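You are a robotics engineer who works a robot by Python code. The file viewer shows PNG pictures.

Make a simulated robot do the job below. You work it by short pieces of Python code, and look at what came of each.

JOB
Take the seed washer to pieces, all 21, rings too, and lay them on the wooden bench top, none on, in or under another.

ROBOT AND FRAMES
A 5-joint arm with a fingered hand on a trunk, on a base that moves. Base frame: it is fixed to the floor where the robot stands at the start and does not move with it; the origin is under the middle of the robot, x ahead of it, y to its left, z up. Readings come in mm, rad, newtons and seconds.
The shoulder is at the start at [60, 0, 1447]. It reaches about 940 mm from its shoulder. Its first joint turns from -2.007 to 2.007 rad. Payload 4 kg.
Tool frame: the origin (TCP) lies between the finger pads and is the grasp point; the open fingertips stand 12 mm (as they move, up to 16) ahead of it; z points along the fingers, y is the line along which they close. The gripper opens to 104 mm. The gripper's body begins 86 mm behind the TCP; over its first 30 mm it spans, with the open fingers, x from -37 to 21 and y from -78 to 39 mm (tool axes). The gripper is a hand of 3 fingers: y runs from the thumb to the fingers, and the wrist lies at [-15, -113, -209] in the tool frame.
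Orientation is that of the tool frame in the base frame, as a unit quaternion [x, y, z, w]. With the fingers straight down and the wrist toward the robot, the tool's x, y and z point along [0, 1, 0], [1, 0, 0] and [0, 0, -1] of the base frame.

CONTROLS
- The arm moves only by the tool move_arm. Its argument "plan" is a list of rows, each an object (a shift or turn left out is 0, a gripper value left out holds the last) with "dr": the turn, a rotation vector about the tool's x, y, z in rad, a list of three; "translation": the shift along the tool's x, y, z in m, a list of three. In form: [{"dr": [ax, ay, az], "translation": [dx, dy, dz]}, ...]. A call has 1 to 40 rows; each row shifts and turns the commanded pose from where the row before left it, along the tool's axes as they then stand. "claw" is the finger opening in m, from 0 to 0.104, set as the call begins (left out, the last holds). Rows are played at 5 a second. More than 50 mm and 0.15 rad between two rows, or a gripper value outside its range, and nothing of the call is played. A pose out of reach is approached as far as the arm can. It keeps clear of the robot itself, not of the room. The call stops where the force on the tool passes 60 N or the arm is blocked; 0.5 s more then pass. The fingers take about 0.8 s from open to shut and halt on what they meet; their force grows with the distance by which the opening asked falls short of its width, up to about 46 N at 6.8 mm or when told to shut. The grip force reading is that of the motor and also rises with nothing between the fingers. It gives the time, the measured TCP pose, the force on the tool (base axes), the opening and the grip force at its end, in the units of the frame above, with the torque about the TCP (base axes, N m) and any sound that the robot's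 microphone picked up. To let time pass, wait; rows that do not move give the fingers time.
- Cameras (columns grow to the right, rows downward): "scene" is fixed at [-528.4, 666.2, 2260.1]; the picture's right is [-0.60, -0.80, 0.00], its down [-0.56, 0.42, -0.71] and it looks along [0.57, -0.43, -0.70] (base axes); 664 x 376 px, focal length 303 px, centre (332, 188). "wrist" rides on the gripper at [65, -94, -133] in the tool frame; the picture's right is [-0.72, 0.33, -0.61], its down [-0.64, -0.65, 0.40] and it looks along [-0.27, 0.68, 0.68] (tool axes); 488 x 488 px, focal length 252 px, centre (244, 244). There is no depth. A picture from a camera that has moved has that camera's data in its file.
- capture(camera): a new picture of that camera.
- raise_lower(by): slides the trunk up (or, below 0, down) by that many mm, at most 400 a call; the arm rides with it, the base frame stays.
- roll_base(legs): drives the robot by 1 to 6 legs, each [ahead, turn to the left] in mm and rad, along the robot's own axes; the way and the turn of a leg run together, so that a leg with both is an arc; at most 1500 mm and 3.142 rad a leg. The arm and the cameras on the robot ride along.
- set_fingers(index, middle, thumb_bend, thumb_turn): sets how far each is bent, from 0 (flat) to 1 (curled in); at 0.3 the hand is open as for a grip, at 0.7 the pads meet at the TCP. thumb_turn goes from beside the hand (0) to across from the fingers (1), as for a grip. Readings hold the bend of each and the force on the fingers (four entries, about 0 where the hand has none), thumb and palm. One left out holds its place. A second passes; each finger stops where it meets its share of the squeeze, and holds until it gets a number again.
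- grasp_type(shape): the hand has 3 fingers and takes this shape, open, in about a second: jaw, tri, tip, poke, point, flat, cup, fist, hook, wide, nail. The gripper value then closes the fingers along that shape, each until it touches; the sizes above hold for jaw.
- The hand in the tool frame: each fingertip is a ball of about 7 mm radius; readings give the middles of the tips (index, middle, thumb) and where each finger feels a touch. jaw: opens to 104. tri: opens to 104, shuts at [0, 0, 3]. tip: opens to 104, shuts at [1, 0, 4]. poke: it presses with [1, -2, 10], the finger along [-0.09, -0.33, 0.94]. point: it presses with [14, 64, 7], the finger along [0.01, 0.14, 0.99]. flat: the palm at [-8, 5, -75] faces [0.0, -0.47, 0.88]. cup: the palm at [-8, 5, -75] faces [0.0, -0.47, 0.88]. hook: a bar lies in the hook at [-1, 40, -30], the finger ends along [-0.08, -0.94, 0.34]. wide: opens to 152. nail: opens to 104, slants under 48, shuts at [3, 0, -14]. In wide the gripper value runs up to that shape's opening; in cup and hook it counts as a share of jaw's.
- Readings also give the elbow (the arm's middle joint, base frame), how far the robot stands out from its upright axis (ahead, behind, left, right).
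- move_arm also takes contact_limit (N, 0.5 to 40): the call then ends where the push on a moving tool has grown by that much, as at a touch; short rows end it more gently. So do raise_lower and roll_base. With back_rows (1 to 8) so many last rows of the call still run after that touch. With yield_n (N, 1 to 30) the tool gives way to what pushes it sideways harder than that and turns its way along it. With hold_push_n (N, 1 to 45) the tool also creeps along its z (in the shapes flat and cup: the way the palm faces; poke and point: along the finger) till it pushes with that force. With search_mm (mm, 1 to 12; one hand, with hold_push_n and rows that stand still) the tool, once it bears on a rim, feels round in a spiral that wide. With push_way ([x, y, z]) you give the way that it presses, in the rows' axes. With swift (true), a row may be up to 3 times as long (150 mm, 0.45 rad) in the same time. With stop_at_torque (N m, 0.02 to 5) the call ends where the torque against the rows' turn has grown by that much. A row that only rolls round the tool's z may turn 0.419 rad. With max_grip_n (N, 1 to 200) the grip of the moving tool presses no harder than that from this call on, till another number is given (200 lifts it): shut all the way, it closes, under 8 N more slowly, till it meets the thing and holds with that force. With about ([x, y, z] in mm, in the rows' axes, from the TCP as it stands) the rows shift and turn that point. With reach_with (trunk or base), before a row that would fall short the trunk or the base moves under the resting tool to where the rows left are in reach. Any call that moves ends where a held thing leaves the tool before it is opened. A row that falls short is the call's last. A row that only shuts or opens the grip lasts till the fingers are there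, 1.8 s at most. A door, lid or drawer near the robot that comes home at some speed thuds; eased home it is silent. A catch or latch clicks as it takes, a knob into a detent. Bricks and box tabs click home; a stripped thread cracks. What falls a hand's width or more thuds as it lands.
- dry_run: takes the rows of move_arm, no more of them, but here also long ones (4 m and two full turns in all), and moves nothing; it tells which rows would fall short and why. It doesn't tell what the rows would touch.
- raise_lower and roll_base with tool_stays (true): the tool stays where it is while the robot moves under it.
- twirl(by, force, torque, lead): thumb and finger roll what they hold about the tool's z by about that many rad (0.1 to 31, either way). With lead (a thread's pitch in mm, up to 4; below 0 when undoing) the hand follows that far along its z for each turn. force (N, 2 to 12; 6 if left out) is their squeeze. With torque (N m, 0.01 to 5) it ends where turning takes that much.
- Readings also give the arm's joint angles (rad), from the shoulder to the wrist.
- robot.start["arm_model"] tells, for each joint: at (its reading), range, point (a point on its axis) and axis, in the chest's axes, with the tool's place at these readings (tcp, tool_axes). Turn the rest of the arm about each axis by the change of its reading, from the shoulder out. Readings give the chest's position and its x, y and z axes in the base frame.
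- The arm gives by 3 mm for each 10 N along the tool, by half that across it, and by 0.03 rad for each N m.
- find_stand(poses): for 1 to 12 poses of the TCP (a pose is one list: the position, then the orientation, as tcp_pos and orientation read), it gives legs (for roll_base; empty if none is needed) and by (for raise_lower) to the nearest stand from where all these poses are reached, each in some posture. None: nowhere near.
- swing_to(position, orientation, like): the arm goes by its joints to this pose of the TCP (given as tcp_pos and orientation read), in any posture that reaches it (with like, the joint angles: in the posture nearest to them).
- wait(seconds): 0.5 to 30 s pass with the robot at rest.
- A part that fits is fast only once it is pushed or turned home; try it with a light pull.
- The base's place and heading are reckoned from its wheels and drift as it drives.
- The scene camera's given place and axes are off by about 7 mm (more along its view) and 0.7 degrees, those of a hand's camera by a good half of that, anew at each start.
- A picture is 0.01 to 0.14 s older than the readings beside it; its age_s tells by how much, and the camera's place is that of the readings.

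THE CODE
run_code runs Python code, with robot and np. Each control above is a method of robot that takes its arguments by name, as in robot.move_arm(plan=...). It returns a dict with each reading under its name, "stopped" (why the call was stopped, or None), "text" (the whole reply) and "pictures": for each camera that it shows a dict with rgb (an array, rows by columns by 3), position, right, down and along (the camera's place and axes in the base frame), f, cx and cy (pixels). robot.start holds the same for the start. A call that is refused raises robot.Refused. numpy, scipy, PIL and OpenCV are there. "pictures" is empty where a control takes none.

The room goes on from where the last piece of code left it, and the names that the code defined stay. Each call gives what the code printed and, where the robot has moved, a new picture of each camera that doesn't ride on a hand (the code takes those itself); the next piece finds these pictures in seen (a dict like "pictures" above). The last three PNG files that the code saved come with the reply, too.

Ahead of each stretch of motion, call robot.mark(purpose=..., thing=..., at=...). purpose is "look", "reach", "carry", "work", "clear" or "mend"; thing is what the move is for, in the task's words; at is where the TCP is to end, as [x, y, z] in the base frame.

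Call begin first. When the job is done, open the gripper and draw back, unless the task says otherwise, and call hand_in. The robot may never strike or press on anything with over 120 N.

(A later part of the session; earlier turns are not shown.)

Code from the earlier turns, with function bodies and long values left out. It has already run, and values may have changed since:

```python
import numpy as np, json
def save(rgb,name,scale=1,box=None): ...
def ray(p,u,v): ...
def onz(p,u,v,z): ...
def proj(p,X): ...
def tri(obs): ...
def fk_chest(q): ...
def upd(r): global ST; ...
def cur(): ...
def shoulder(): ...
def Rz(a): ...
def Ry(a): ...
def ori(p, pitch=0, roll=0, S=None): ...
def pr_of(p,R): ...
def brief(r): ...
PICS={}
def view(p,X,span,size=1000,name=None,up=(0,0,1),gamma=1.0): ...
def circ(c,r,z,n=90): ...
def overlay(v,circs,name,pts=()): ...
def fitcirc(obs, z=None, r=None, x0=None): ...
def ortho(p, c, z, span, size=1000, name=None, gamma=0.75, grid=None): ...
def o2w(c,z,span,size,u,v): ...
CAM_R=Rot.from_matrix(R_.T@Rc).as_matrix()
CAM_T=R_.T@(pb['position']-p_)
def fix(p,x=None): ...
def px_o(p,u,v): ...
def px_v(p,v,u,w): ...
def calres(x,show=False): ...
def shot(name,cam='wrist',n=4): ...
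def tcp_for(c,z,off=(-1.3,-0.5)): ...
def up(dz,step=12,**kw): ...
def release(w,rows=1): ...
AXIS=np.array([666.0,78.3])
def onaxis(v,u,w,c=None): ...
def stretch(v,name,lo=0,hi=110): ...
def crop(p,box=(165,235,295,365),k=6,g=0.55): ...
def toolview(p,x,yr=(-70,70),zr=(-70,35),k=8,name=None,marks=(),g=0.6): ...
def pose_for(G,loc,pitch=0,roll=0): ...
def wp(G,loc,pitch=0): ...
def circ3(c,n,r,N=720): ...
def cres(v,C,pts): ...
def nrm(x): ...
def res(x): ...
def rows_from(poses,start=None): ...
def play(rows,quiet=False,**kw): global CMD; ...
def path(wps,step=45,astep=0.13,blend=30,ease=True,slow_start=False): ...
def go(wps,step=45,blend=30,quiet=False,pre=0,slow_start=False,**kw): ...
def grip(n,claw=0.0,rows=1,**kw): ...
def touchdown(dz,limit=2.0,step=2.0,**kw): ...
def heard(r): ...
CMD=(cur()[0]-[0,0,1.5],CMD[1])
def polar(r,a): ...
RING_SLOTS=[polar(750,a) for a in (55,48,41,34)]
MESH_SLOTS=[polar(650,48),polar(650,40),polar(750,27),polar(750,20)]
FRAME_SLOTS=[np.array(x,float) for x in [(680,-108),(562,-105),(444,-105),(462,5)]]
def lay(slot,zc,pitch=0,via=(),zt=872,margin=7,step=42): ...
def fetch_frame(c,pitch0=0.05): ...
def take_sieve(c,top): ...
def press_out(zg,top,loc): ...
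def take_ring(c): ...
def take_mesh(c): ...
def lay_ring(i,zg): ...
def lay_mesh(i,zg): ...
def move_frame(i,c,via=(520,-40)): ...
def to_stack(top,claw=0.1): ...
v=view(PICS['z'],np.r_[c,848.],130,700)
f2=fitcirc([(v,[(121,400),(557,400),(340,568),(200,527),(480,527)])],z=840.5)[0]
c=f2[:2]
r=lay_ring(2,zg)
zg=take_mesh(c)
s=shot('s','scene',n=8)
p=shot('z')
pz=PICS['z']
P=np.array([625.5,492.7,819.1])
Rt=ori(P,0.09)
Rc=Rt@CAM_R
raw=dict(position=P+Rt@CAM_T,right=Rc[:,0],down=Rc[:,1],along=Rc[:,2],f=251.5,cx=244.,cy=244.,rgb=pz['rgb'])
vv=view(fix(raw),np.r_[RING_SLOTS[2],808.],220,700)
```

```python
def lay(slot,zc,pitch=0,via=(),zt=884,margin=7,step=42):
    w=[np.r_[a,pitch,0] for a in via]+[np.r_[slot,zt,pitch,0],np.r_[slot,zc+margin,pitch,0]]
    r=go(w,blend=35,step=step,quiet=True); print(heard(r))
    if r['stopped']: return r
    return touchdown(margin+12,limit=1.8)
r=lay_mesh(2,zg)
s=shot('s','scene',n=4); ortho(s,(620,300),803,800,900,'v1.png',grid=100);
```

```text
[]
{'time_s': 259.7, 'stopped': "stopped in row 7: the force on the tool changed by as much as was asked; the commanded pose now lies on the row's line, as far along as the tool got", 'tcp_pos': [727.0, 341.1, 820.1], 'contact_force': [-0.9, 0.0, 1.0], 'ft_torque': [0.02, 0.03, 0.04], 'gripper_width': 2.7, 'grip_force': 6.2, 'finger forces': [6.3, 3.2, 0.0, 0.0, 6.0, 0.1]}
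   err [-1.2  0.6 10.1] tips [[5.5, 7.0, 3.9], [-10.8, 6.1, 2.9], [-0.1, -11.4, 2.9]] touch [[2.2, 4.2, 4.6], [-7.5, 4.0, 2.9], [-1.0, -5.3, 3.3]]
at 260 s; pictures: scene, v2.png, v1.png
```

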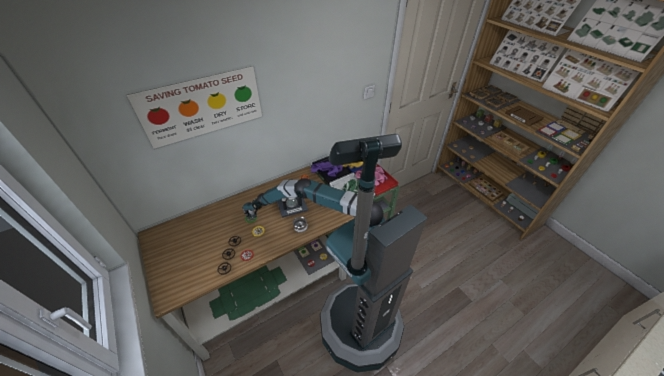

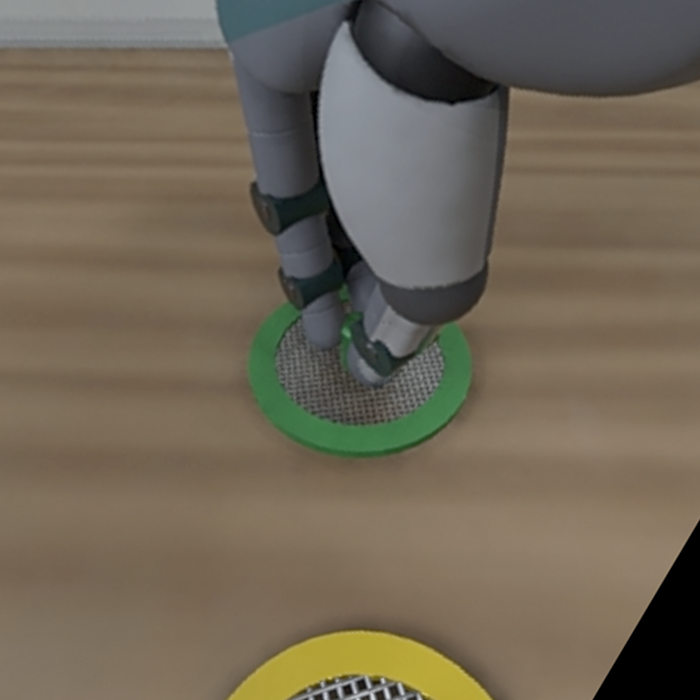

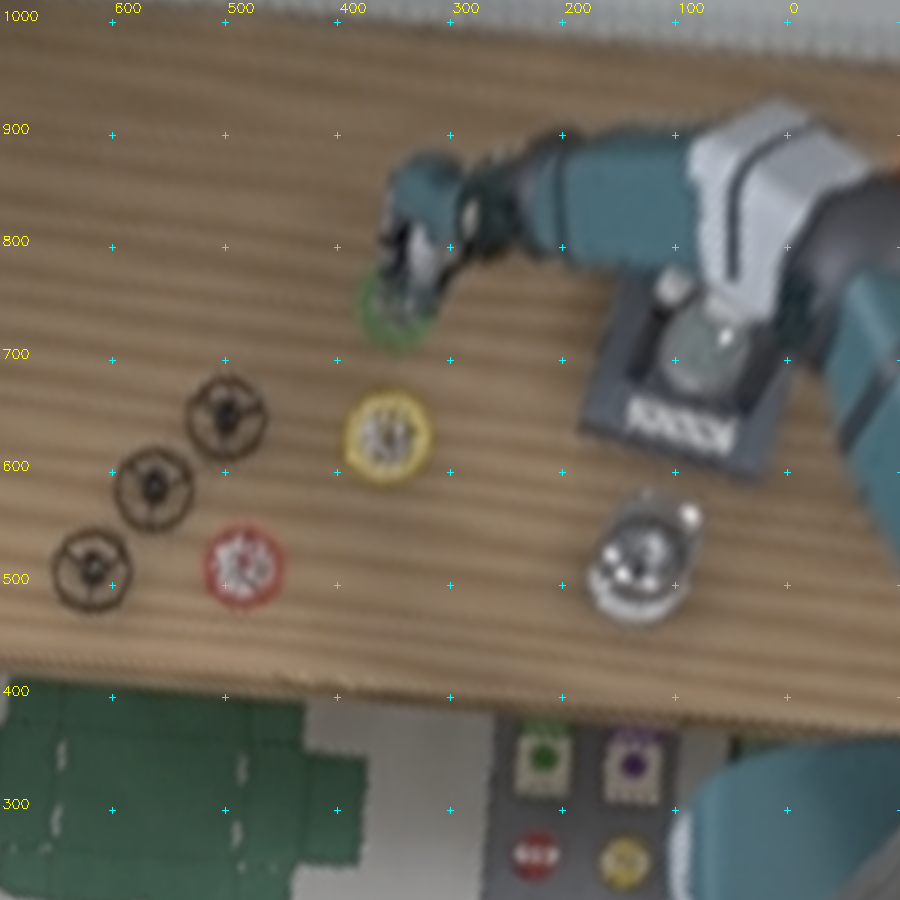

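```python
def move_frame(i,c,via=None):
    t=tcp_for(c,833.5,off=(-1.8,0))
    robot.mark(purpose='reach',thing='empty sieve frame',at=t.tolist())
    p=CMD[0]
    r=go([np.r_[p[:2],884,0.06,0],(t[0],t[1],886),(t[0],t[1],862)],pre=1,slow_start=True,claw=0.104,max_grip_n=25,blend=30,quiet=True); print(heard(r))
    assert r['fingertips'][2][1]<-55 and not r['stopped']
    p=shot('z'); view(p,np.r_[c,835.],150,700,'v2.png',gamma=0.7)
    r=go([t],step=16,quiet=True)
    r=grip(12,rows=1); z0=cur()[0][2]
    assert 70<r['gripper_width']<95
    S=FRAME_SLOTS[i]
    robot.mark(purpose='carry',thing='empty sieve frame',at=[*S,z0-8.5])
    p=CMD[0]
    W=[(p[0],p[1],882)]+([(*via,882)] if via is not None else [])+[(*S,878),(*S,z0-8.5+7)]
    r=go(W,slow_start=True,blend=25,step=38,quiet=True)
    r=touchdown(18)
    p=shot('z'); view(p,np.r_[S,820.],260,700,'v1.png',gamma=0.7); return r
r=move_frame(2,c)
```

```text
[]
{'time_s': 270.4, 'stopped': None, 'tcp_pos': [490.8, 130.8, 834.1], 'contact_force': [0.5, -0.1, 0.3], 'ft_torque': [0.03, -0.03, -0.02], 'gripper_width': 75.9, 'grip_force': 11.7, 'finger forces': [7.6, 3.6, 0.0, 0.0, 11.3, 0.0]}
   tips [[6.0, 46.4, 4.5], [-10.9, 45.8, 3.6], [-0.7, -44.2, 2.6]] touch [[5.2, 41.3, 3.6], [-10.0, 40.8, 3.9], [-0.3, -38.7, 3.0]]
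{'time_s': 275.0, 'stopped': "stopped in row 7: the force on the tool changed by as much as was asked; the commanded pose now lies on the row's line, as far along as the tool got", 'tcp_pos': [446.1, -104.8, 823.5], 'contact_force': [0.1, 0.6, 1.1], 'ft_torque': [-0.03, 0.02, 0.02], 'gripper_width': 75.1, 'grip_force': 12.3, 'finger forces': [8.2, 3.7, 0.1, 0.0, 11.5, 0.0]}
   err [2.  0.7 8.4] tips [[6.4, 45.1, 3.8], [-10.9, 45.8, 3.6], [-1.1, -44.9, 2.8]] touch [[5.1, 40.9, 4.1], [-10.3, 41.1, 3.8], [-1.8, -38.5, 3.7]]
at 275 s; pictures: scene, v2.png, v1.png
```

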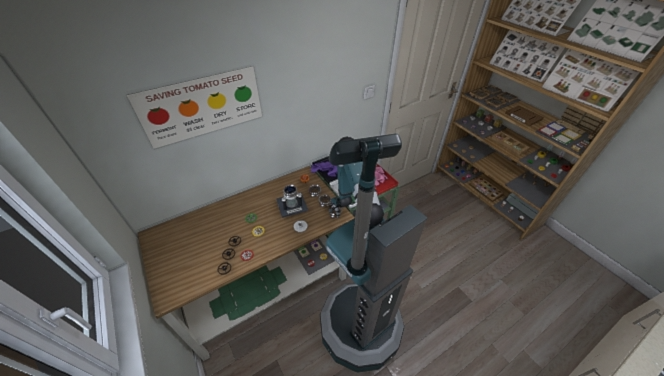

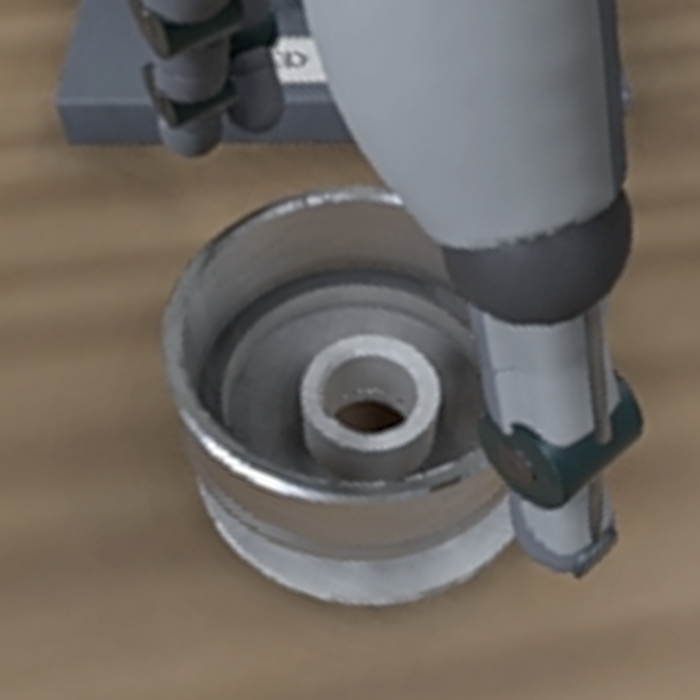

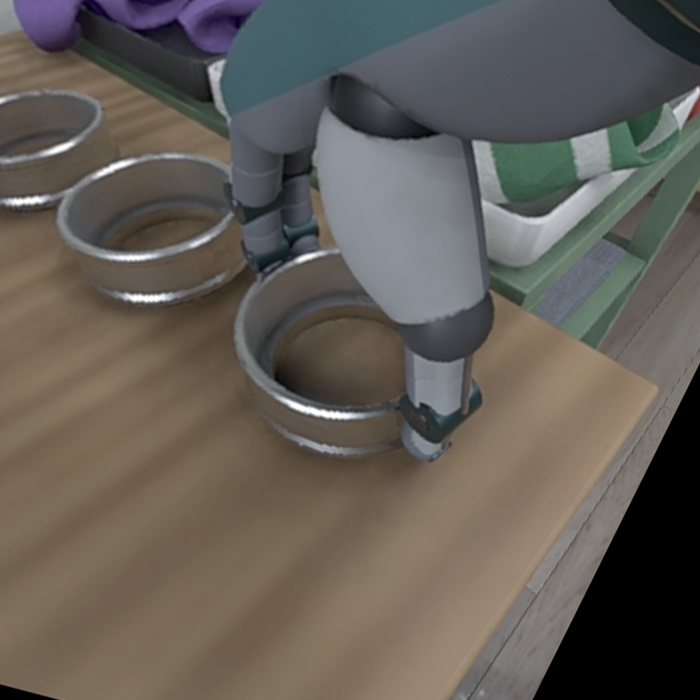

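```python
v=to_stack(950)
```

```text
{'time_s': 279.3, 'stopped': None, 'tcp_pos': [664.0, 78.1, 977.6], 'contact_force': [-0.1, -0.3, 0.6], 'ft_torque': [-0.02, 0.0, 0.01], 'gripper_width': 96.8, 'grip_force': 0.1, 'finger forces': [0.0, 0.0, 0.0, 0.1, 0.0, 0.0]}
   err [-1.9 -1.5  1.6] tips [[6.0, 54.8, 3.7], [-11.6, 58.2, 4.1], [0.5, -57.9, 1.7]] touch None
at 279 s; pictures: scene, v1.png
```

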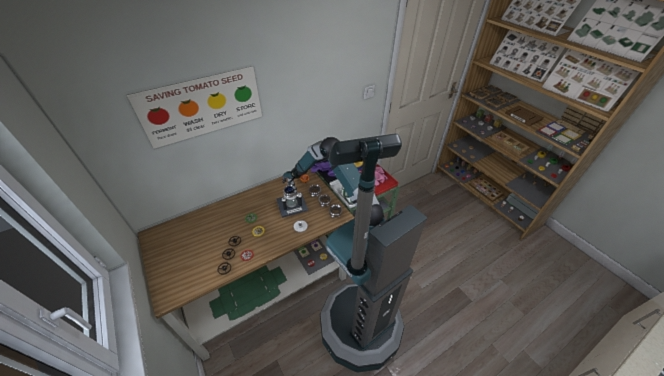

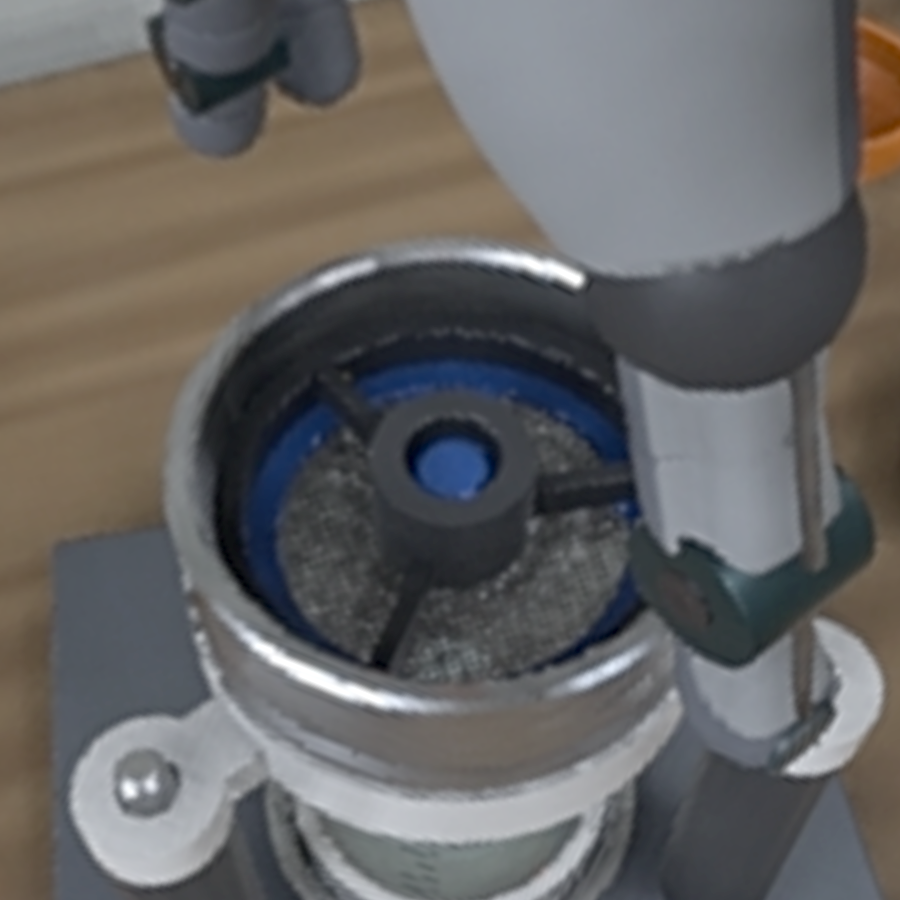

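```python
f1=fitcirc([(v,[(370,459),(536,459),(453,392),(453,526)])],z=946)[0]; f2=fitcirc([(v,[(165,480),(450,238),(450,713),(255,645),(635,650),(255,305)])],z=947.5)[0]; print(f1,f2)
zg,v=take_sieve((f1[:2]+f2[:2])/2,950)
```

```text
[664.1  78.8  11.8 946. ] [664.8  78.8  40.6 947.5]
{'time_s': 280.5, 'stopped': None, 'tcp_pos': [664.2, 78.9, 940.3], 'contact_force': [0.3, -0.2, 0.1], 'ft_torque': [0.04, -0.02, 0.02], 'gripper_width': 96.8, 'grip_force': 0.0, 'finger forces': [0.0, 0.0, 0.1, 0.0, 0.0, 0.0]}
{'time_s': 282.1, 'stopped': None, 'tcp_pos': [665.0, 79.6, 940.8], 'contact_force': [-0.1, 1.2, 1.2], 'ft_torque': [0.02, 0.09, 0.02], 'gripper_width': 82.5, 'grip_force': 22.0, 'finger forces': [14.8, 5.5, 0.0, 0.0, 18.9, 0.0]}
   tips [[5.9, 48.0, 6.4], [-10.4, 43.4, 3.9], [-0.3, -46.3, 3.2]] touch [[5.7, 38.6, -8.7], [-9.6, 37.7, 4.3], [-0.6, -41.5, 2.6]]
{'time_s': 284.0, 'stopped': None, 'tcp_pos': [663.5, 80.6, 969.1], 'contact_force': [-1.6, 0.1, -0.9], 'ft_torque': [0.0, 0.01, -0.03], 'gripper_width': 82.4, 'grip_force': 22.3, 'finger forces': [14.4, 6.6, 0.0, 0.1, 20.2, 0.1]}
   err [-0.8  0.9  0.3] tips [[6.5, 47.3, 6.3], [-10.4, 43.4, 3.9], [-0.3, -46.3, 3.2]] touch [[5.7, 38.8, -8.3], [-10.9, 38.6, 4.5], [-1.8, -42.3, 3.0]] 
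[]
at 284 s; pictures: scene, v1.png
```

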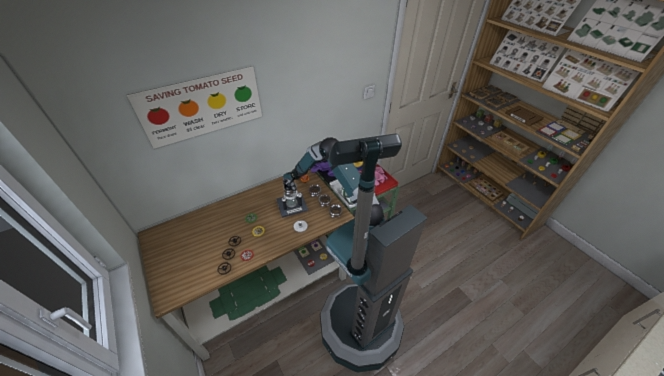

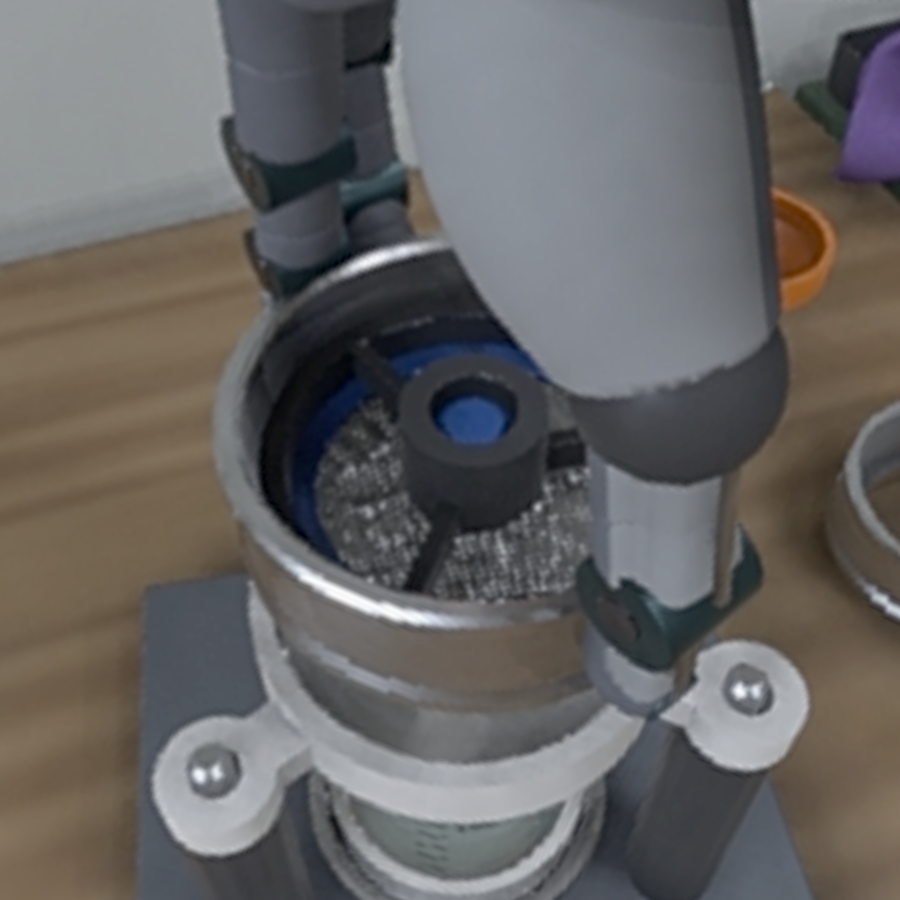

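```python
p,R=cur()
f1=fitcirc([(v,[(400,410),(548,410),(474,353),(474,467)])],z=p[2]+(946-zg))[0]; loc=R.T@(np.r_[f1[:2],p[2]]-p); print(f1,loc)
v=press_out(zg,950,loc)
```

```text
[662.   77.1  12.  974.3] [-3.4 -1.8 -0. ]
{'time_s': 286.3, 'stopped': None, 'tcp_pos': [488.4, 129.8, 848.5], 'contact_force': [-0.9, -1.1, -0.3], 'ft_torque': [-0.02, 0.05, -0.02], 'gripper_width': 82.3, 'grip_force': 21.9, 'finger forces': [12.5, 7.8, 0.1, 0.0, 19.7, 0.1]}
   err [-1.8 -1.3  1.2] tips [[6.5, 47.3, 6.3], [-11.9, 43.2, 3.5], [-0.3, -46.3, 3.2]] touch [[6.3, 39.1, -8.0], [-10.7, 38.5, 4.1], [-0.7, -41.4, 3.1]] 
{'time_s': 289.0, 'stopped': None, 'tcp_pos': [490.1, 130.8, 835.5], 'contact_force': [-2.3, -1.0, 11.3], 'ft_torque': [0.0, 0.04, -0.01], 'gripper_width': 82.4, 'grip_force': 22.2, 'finger forces': [14.8, 6.5, 0.0, 0.0, 21.7, 0.0]}
   err [0.5 0.1 5.2] tips [[4.2, 48.7, 5.5], [-11.5, 43.0, 3.4], [-0.3, -46.3, 3.2]] touch [[5.4, 38.9, -8.5], [-10.0, 37.8, 4.2], [-1.5, -41.6, 3.2]] 
['heard: pop']
at 289 s; pictures: scene, v1.png
```

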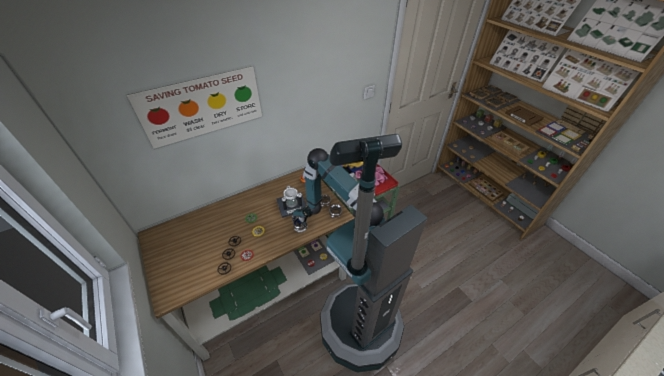

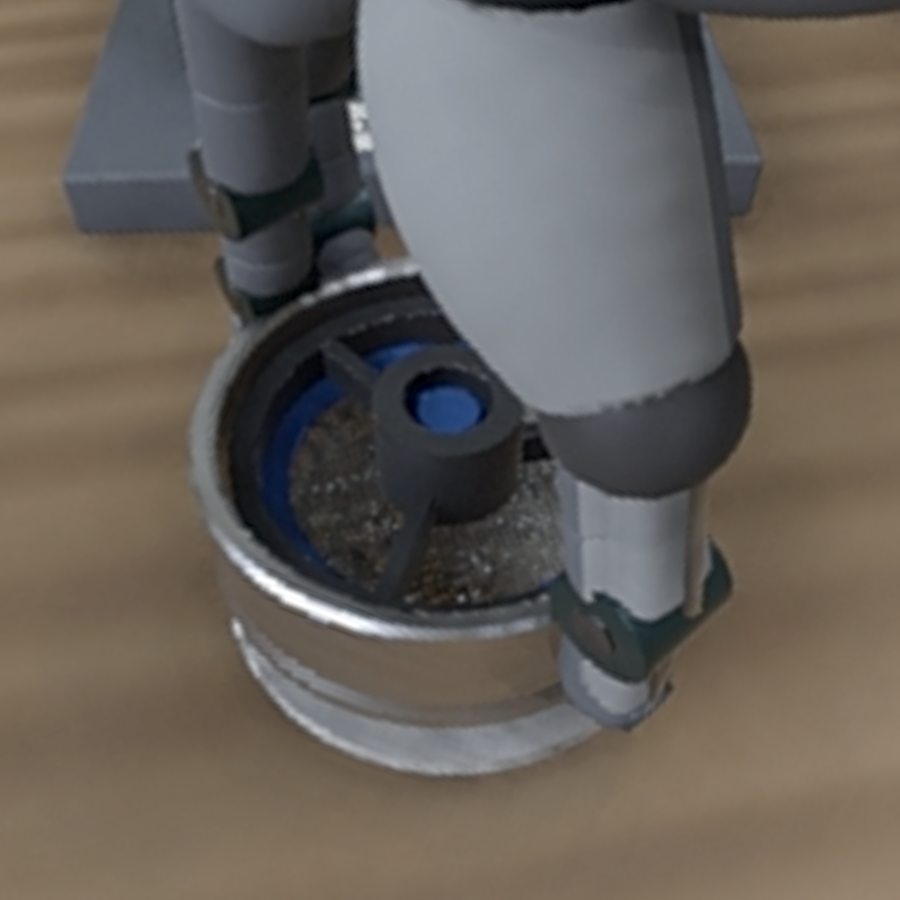

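```python
def take_ring(c,gz=844.3):
    p=CMD[0]; L=(-2.3,0.0,3)
    robot.mark(purpose='reach',thing='ring of the sieve',at=[c[0],c[1],847])
    r=go([(p[0],p[1],864)],pre=1,slow_start=True,step=22,claw=0.096,max_grip_n=25,quiet=True)
    a=np.r_[CMD[0],0,0]; b=wp(np.r_[c,859],L,0.09); e=wp(np.r_[c,gz],L,0.09)
    W=[a+(b-a)*f for f in (0.15,0.35,0.55,0.75,0.9,1)]+[b+(e-b)*f for f in (0.25,0.55,0.8,0.95,1)]
    r=play(rows_from([(w[:3],ori(w[:3],w[3])) for w in W]),claw=0.029,contact_limit=4)
    r=grip(8,rows=1)
    assert 12<r['gripper_width']<26
    zg=cur()[0][2]
    robot.mark(purpose='carry',thing='ring of the sieve',at=[c[0],c[1],882])
    r=go([np.r_[CMD[0]+[0,0,35],0.09,0]],step=12,slow_start=True,quiet=True); print(heard(r))
    p=shot('z'); view(p,np.r_[c,848.],130,700,'v1.png',gamma=0.7)
    return zg
p,R=cur(); c0=(p+R@loc)[:2]
f1=fitcirc([(v,[(372,400),(524,400),(448,346),(448,455)])],r=11.9,x0=[489,128,12,849])[0]; print(c0,f1)
c=(c0+f1[:2])/2
zg=take_ring(c)
```

```text
[489.2 127.1] [488.7 127.9  11.9 848.2]
{'time_s': 294.7, 'stopped': None, 'tcp_pos': [487.1, 129.8, 847.7], 'contact_force': [0.1, -0.8, 0.0], 'ft_torque': [0.0, -0.01, 0.01], 'gripper_width': 26.8, 'grip_force': 0.0, 'finger forces': [0.1, 0.0, 0.0, 0.2, 0.0, 0.1]}
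   err [-1.   0.1  0.4] tips [[5.8, 22.2, 4.2], [-11.6, 21.2, 4.3], [-0.3, -22.1, 3.4]] touch None 
{'time_s': 296.0, 'stopped': None, 'tcp_pos': [487.1, 129.8, 847.8], 'contact_force': [-0.2, 0.4, -0.3], 'ft_torque': [0.01, -0.01, -0.04], 'gripper_width': 18.5, 'grip_force': 5.4, 'finger forces': [4.1, 2.9, 0.0, 0.1, 5.6, 0.1]}
   tips [[6.0, 17.2, 3.4], [-11.7, 14.8, 4.0], [0.4, -15.0, 3.4]] touch [[3.4, 13.6, 3.6], [-6.8, 11.5, 2.8], [-0.2, -8.2, 2.2]]
[]
at 298 s; pictures: scene, v1.png
```

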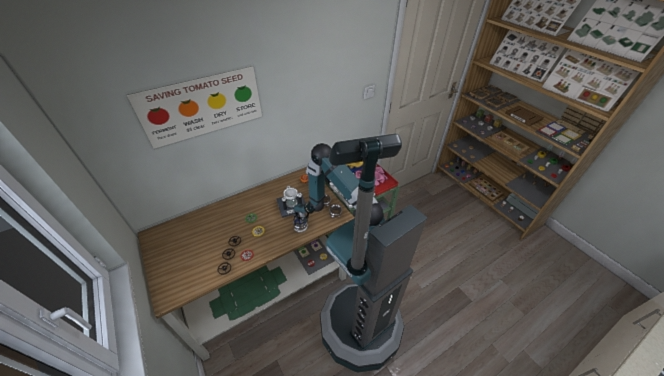

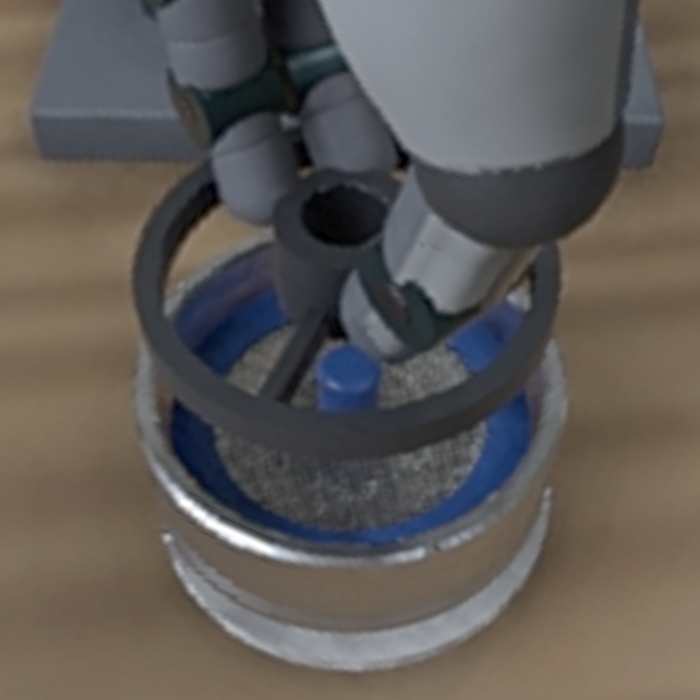

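```python
v=view(PICS['z'],np.r_[c,848.],130,700)
f2=fitcirc([(v,[(134,395),(568,395),(351,564),(212,523),(490,523)])],z=840.5)[0]; print(f2)
c=f2[:2]
def take_mesh(c):
    robot.mark(purpose='reach',thing='mesh of the sieve',at=[c[0],c[1],843])
    p=CMD[0]; L=(-2.3,-1.0,3)
    r=go([np.r_[p[:2],886,0.09,0],wp(np.r_[c,884],L,0.06),wp(np.r_[c,856],L,0.06)],pre=2,slow_start=True,claw=0.026,max_grip_n=25,blend=30,quiet=True); print(heard(r))
    r=go([wp(np.r_[c,840.5],L,0.06)],step=8,contact_limit=4)
    r=grip(6,rows=1)
    zg=cur()[0][2]
    robot.mark(purpose='carry',thing='mesh of the sieve',at=[c[0],c[1],878])
    r=go([np.r_[CMD[0]+[0,0,37],0.06,0]],step=12,slow_start=True,quiet=True); print(heard(r))
    p=shot('z'); view(p,np.r_[c,848.],130,700,'v1.png',gamma=0.7)
    return zg
r=lay_ring(3,zg)
assert r['stopped'] and r['tcp_pos'][2]<823
zg=take_mesh(c)
```

```text
[490.  127.   41.3 840.5]
[]
{'time_s': 302.2, 'stopped': "stopped in row 6: the force on the tool changed by as much as was asked; the commanded pose now lies on the row's line, as far along as the tool got", 'tcp_pos': [682.1, 420.6, 816.5], 'contact_force': [0.7, 0.3, 1.5], 'ft_torque': [-0.01, -0.04, -0.02], 'gripper_width': 19.3, 'grip_force': 5.5, 'finger forces': [3.6, 3.2, 0.1, 0.1, 4.9, 0.1]}
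   err [ 0.5  1.3 12.3] tips [[6.0, 17.2, 3.4], [-11.3, 14.8, 3.6], [-0.1, -15.8, 3.3]] touch [[2.2, 13.2, 4.0], [-7.5, 11.7, 3.1], [0.0, -9.2, 3.8]] 
[]
{'time_s': 307.3, 'stopped': None, 'tcp_pos': [489.7, 129.6, 844.3], 'contact_force': [-0.4, 0.1, 0.7], 'ft_torque': [0.0, 0.01, -0.03], 'gripper_width': 26.5, 'grip_force': 0.1, 'finger forces': [0.0, 0.0, 0.0, 0.0, 0.0, 0.1]}
   err [-0.5  0.2  0.7] tips [[6.3, 19.5, 4.2], [-11.1, 20.2, 4.0], [0.0, -21.0, 3.2]] touch None 
{'time_s': 309.1, 'stopped': None, 'tcp_pos': [489.8, 129.6, 844.6], 'contact_force': [1.0, 0.0, -0.1], 'ft_torque': [0.0, 0.01, 0.0], 'gripper_width': 2.3, 'grip_force': 6.3, 'finger forces': [5.2, 0.8, 0.1, 0.0, 5.3, 0.1]}
   tips [[6.7, 7.0, 5.4], [-11.0, 6.3, 2.9], [-0.9, -14.0, 3.1]] touch [[3.2, 3.7, 4.7], [-6.3, 1.8, 2.4], [-0.3, -7.2, 2.7]]
[]
at 311 s; pictures: scene, v2.png, v1.png
```

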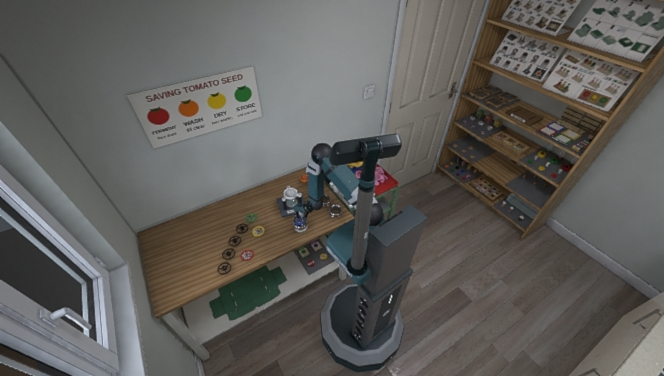

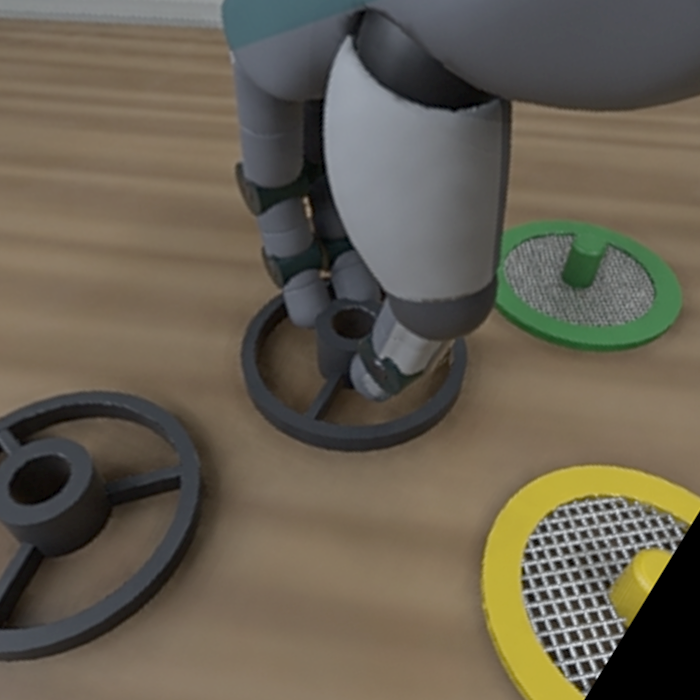

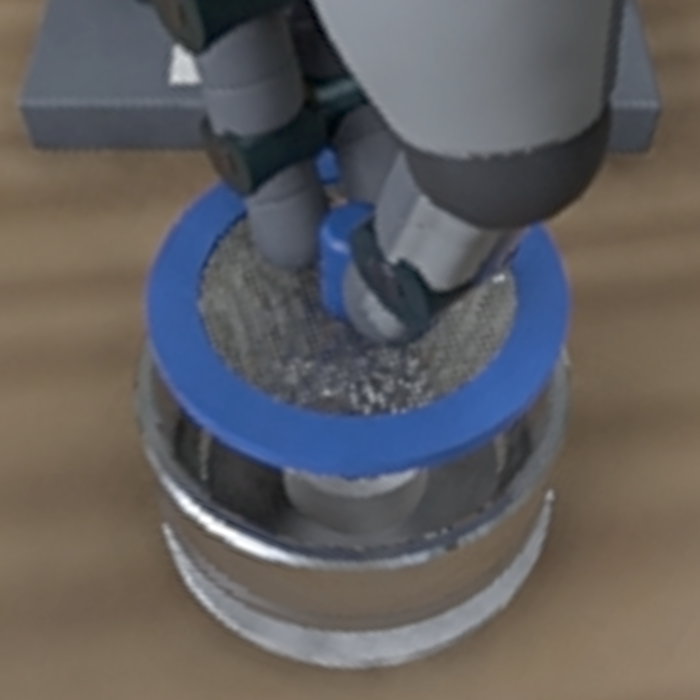

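```python
robot.mark(purpose='carry',thing='blue mesh',at=[*MESH_SLOTS[3],zg-25])
r=lay(MESH_SLOTS[3],zg-25,0.06,via=[(590,240,884)])
p=shot('z'); view(p,np.r_[MESH_SLOTS[3],808.],220,700,'v3.png',gamma=0.7)
assert r['stopped'] and r['tcp_pos'][2]<826
t=tcp_for(c,833.5,off=(-1.8,0))
robot.mark(purpose='reach',thing='empty sieve frame',at=t.tolist())
p=CMD[0]
r=go([np.r_[p[:2],886,0.06,0],(570,235,886),(t[0],t[1],886),(t[0],t[1],862)],pre=1,slow_start=True,claw=0.104,max_grip_n=25,blend=30,quiet=True); print(heard(r))
assert r['fingertips'][2][1]<-55 and not r['stopped']
p=shot('fr4'); view(p,np.r_[c,835.],150,700,'v2.png',gamma=0.7); save(p['rgb'],'w.png',2)
```

```text
[]
{'time_s': 315.6, 'stopped': "stopped in row 8: the force on the tool changed by as much as was asked; the commanded pose now lies on the row's line, as far along as the tool got", 'tcp_pos': [766.2, 255.7, 818.0], 'contact_force': [0.0, -0.3, 0.4], 'ft_torque': [-0.03, 0.01, 0.05], 'gripper_width': 3.9, 'grip_force': 5.9, 'finger forces': [5.5, 1.5, 0.0, 0.1, 5.9, 0.0]}
   err [ 1.  -0.3  9.4] tips [[6.0, 6.3, 4.3], [-10.8, 3.6, 2.3], [1.1, -13.3, 3.0]] touch [[3.1, 2.7, 4.8], [-5.9, 1.2, 2.2], [0.3, -7.7, 3.2]] 
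[]
at 326 s; pictures: scene, v3.png, v2.png, w.png
```

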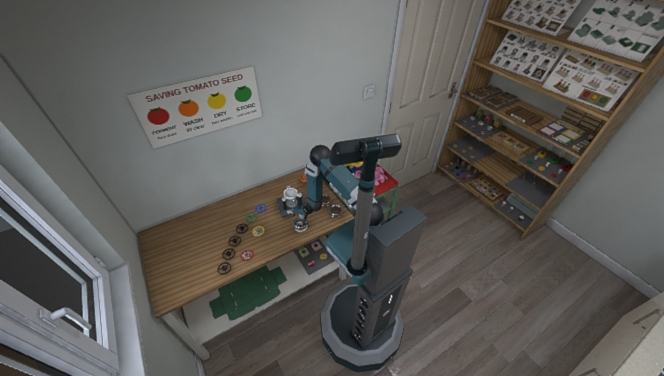

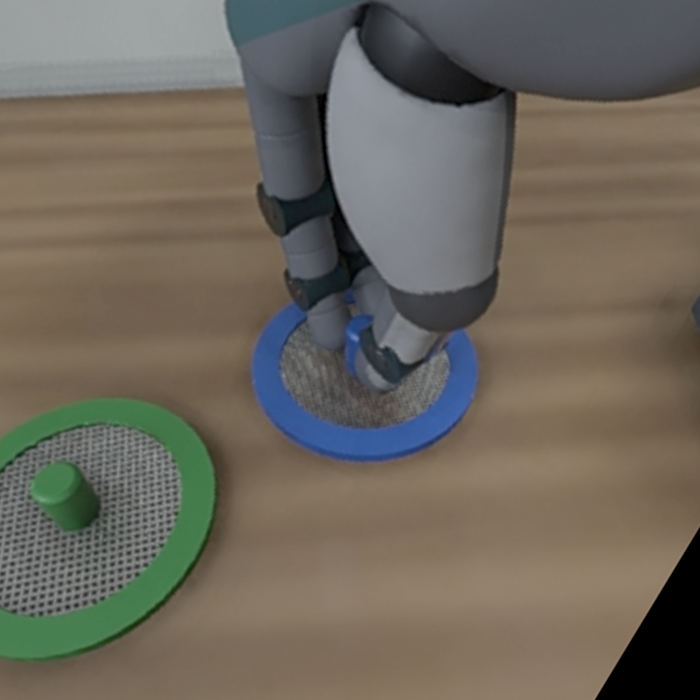

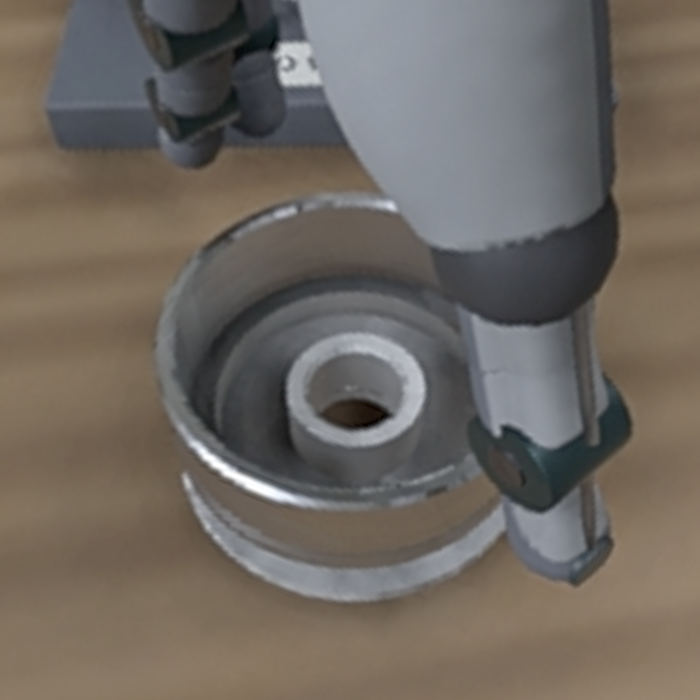

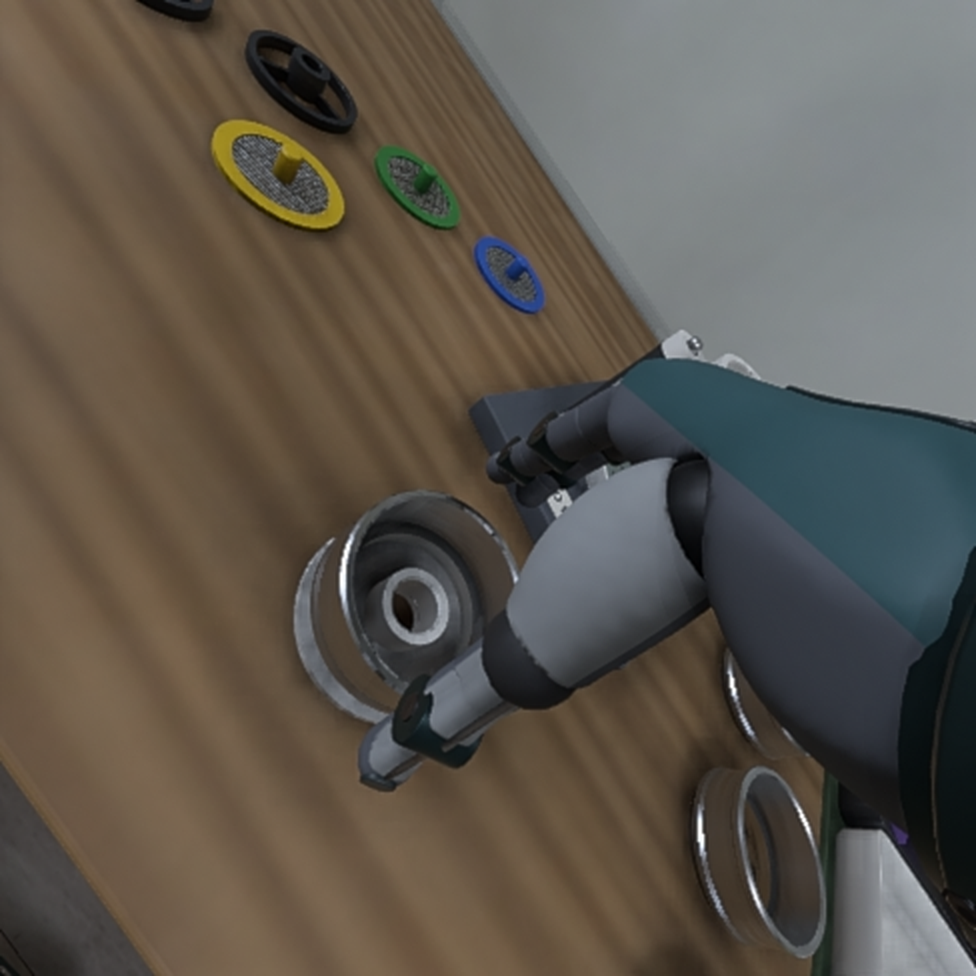

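```python
r=go([t],step=16,quiet=True)
r=grip(12,rows=1); z0=cur()[0][2]
assert 70<r['gripper_width']<95
S=np.array([462,11.])
robot.mark(purpose='carry',thing='empty sieve frame',at=[*S,z0-8.5])
p=CMD[0]
r=go([(p[0],p[1],880),(*S,876),(*S,z0-8.5+7)],slow_start=True,blend=22,step=34,quiet=True)
r=touchdown(18)
assert r['stopped']
robot.mark(purpose='reach',thing='sieve holder',at=[666,79,925])
p=CMD[0]
r=go([(p[0],p[1],890),(510,22,965),(655,55,968)],pre=2,slow_start=True,claw=0.104,max_grip_n=25,blend=40)
p=shot('hold',n=8); v=view(p,np.r_[AXIS,905.],190,1100,'v1.png',gamma=0.8); save(p['rgb'],'w.png',2)
```

```text
{'time_s': 331.7, 'stopped': None, 'tcp_pos': [489.2, 129.8, 834.1], 'contact_force': [0.3, -0.6, -0.4], 'ft_torque': [0.0, -0.03, -0.02], 'gripper_width': 85.9, 'grip_force': 11.9, 'finger forces': [2.5, 6.8, 0.0, 0.0, 8.9, 0.0]}
   tips [[5.9, 47.3, 6.1], [-11.6, 42.9, 4.5], [0.4, -47.6, 4.4]] touch [[4.4, 37.5, -10.0], [-9.2, 38.8, 4.7], [-0.1, -41.9, -3.8]]
{'time_s': 335.9, 'stopped': "stopped in row 6: the force on the tool changed by as much as was asked; the commanded pose now lies on the row's line, as far along as the tool got", 'tcp_pos': [461.3, 11.3, 824.3], 'contact_force': [-0.2, -0.6, 0.0], 'ft_torque': [0.0, 0.02, 0.01], 'gripper_width': 86.0, 'grip_force': 12.2, 'finger forces': [2.4, 7.3, 0.0, 0.0, 9.3, 0.1]}
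   err [-0.6  0.1  9.2] tips [[5.9, 47.3, 6.1], [-10.8, 41.4, 3.9], [0.7, -48.2, 3.2]] touch [[4.8, 38.6, -9.5], [-11.1, 37.6, 4.3], [-1.2, -41.9, -1.9]] 
{'time_s': 339.6, 'stopped': None, 'tcp_pos': [655.4, 55.2, 967.7], 'contact_force': [-0.6, 0.0, -0.4], 'ft_torque': [-0.01, -0.04, 0.01], 'gripper_width': 102.9, 'grip_force': 0.1, 'finger forces': [0.0, 0.0, 0.0, 0.0, 0.0, 0.0]}
   err [ 0.4  0.2 -0.3] tips [[6.3, 56.4, 2.9], [-10.4, 58.3, 4.1], [-0.1, -58.3, 2.0]] touch None
at 340 s; pictures: scene, v1.png, w.png
```

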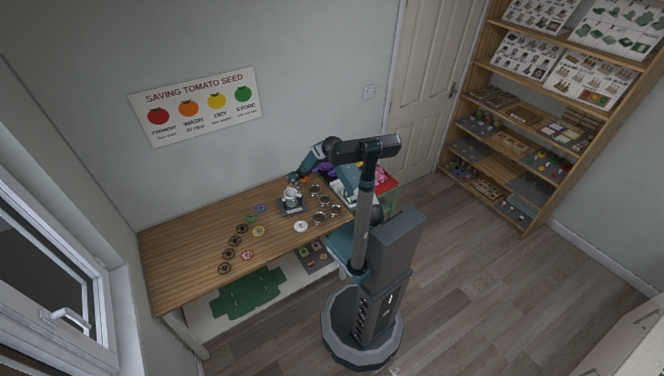

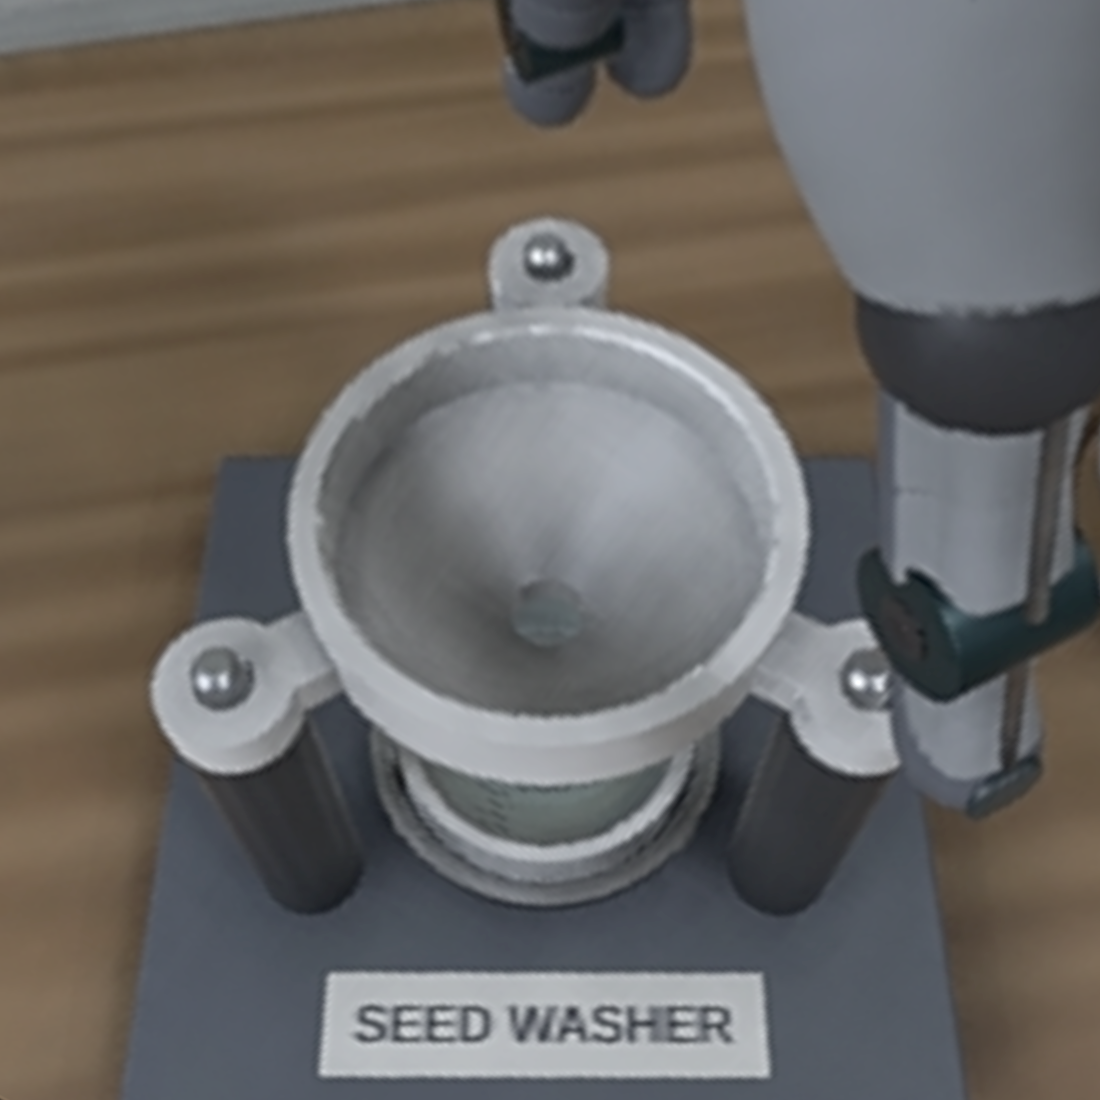

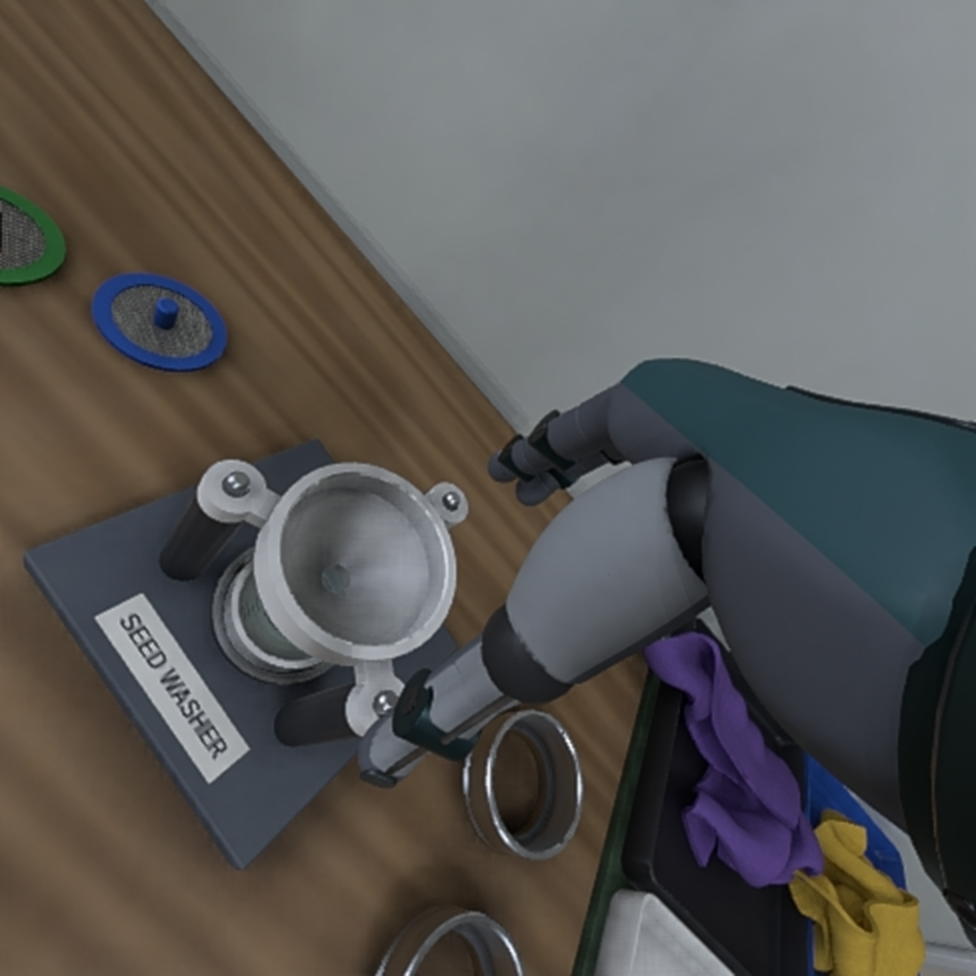

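```python
vh=v
va2=view(PICS['a'],(666,78,870),200,1100,'v1.png',gamma=0.7)
rim=fitcirc([(vh,[(287,520),(809,520),(548,305),(548,741),(365,375),(735,375),(370,685),(730,685)])],z=922);print(rim)
rim=fitcirc([(vh,[(287,520),(809,520),(548,305),(548,741),(365,375),(735,375),(370,685),(730,685)])],r=41,x0=[666,78,41,922]);print(rim)
print('rim bottom',fitcirc([(vh,[(548,785),(430,762),(665,762)])],r=41,x0=[666,78,41,910]))
for z in (911,914,917):
    print(z,'earL',fitcirc([(vh,[(151,690),(225,618),(225,757),(175,640),(175,740),(285,730)])],z=z)[0],'earB',fitcirc([(vh,[(488,268),(610,268),(549,216),(505,235),(593,235)])],z=z)[0],onz(vh,868,688,z))
vu=view(PICS['u'],(652,134,900),110,900,'v2.png',gamma=0.7)
vf=view(PICS['fr4'],(652,134,900),110,900,'v3.png',gamma=0.7)
```

```text
(array([664.7,  78.9,  41.6, 922. ]), array([-0.4, -0.1, -0.2,  0.6,  0.5,  0.3, -0.1, -0.3]))
(array([663.1,  79.4,  41. , 924.5]), array([-0.4, -0.1, -0.2,  0.6,  0.5,  0.3, -0.1, -0.3]))
rim bottom (array([655.5,  81.8,  41. , 929.5]), array([0., 0., 0.]))
911 earL [653.5 134.8  12.2 911. ] earB [724.2  61.   11.7 911. ] [623.9  38.6 911. ]
914 earL [651.9 134.5  12.  914. ] earB [721.5  61.8  11.5 914. ] [622.8  39.7 914. ]
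917 earL [650.4 134.1  11.9 917. ] earB [718.8  62.7  11.3 917. ] [621.7  40.9 917. ]
at 340 s; pictures: v1.png, v2.png, v3.png
```

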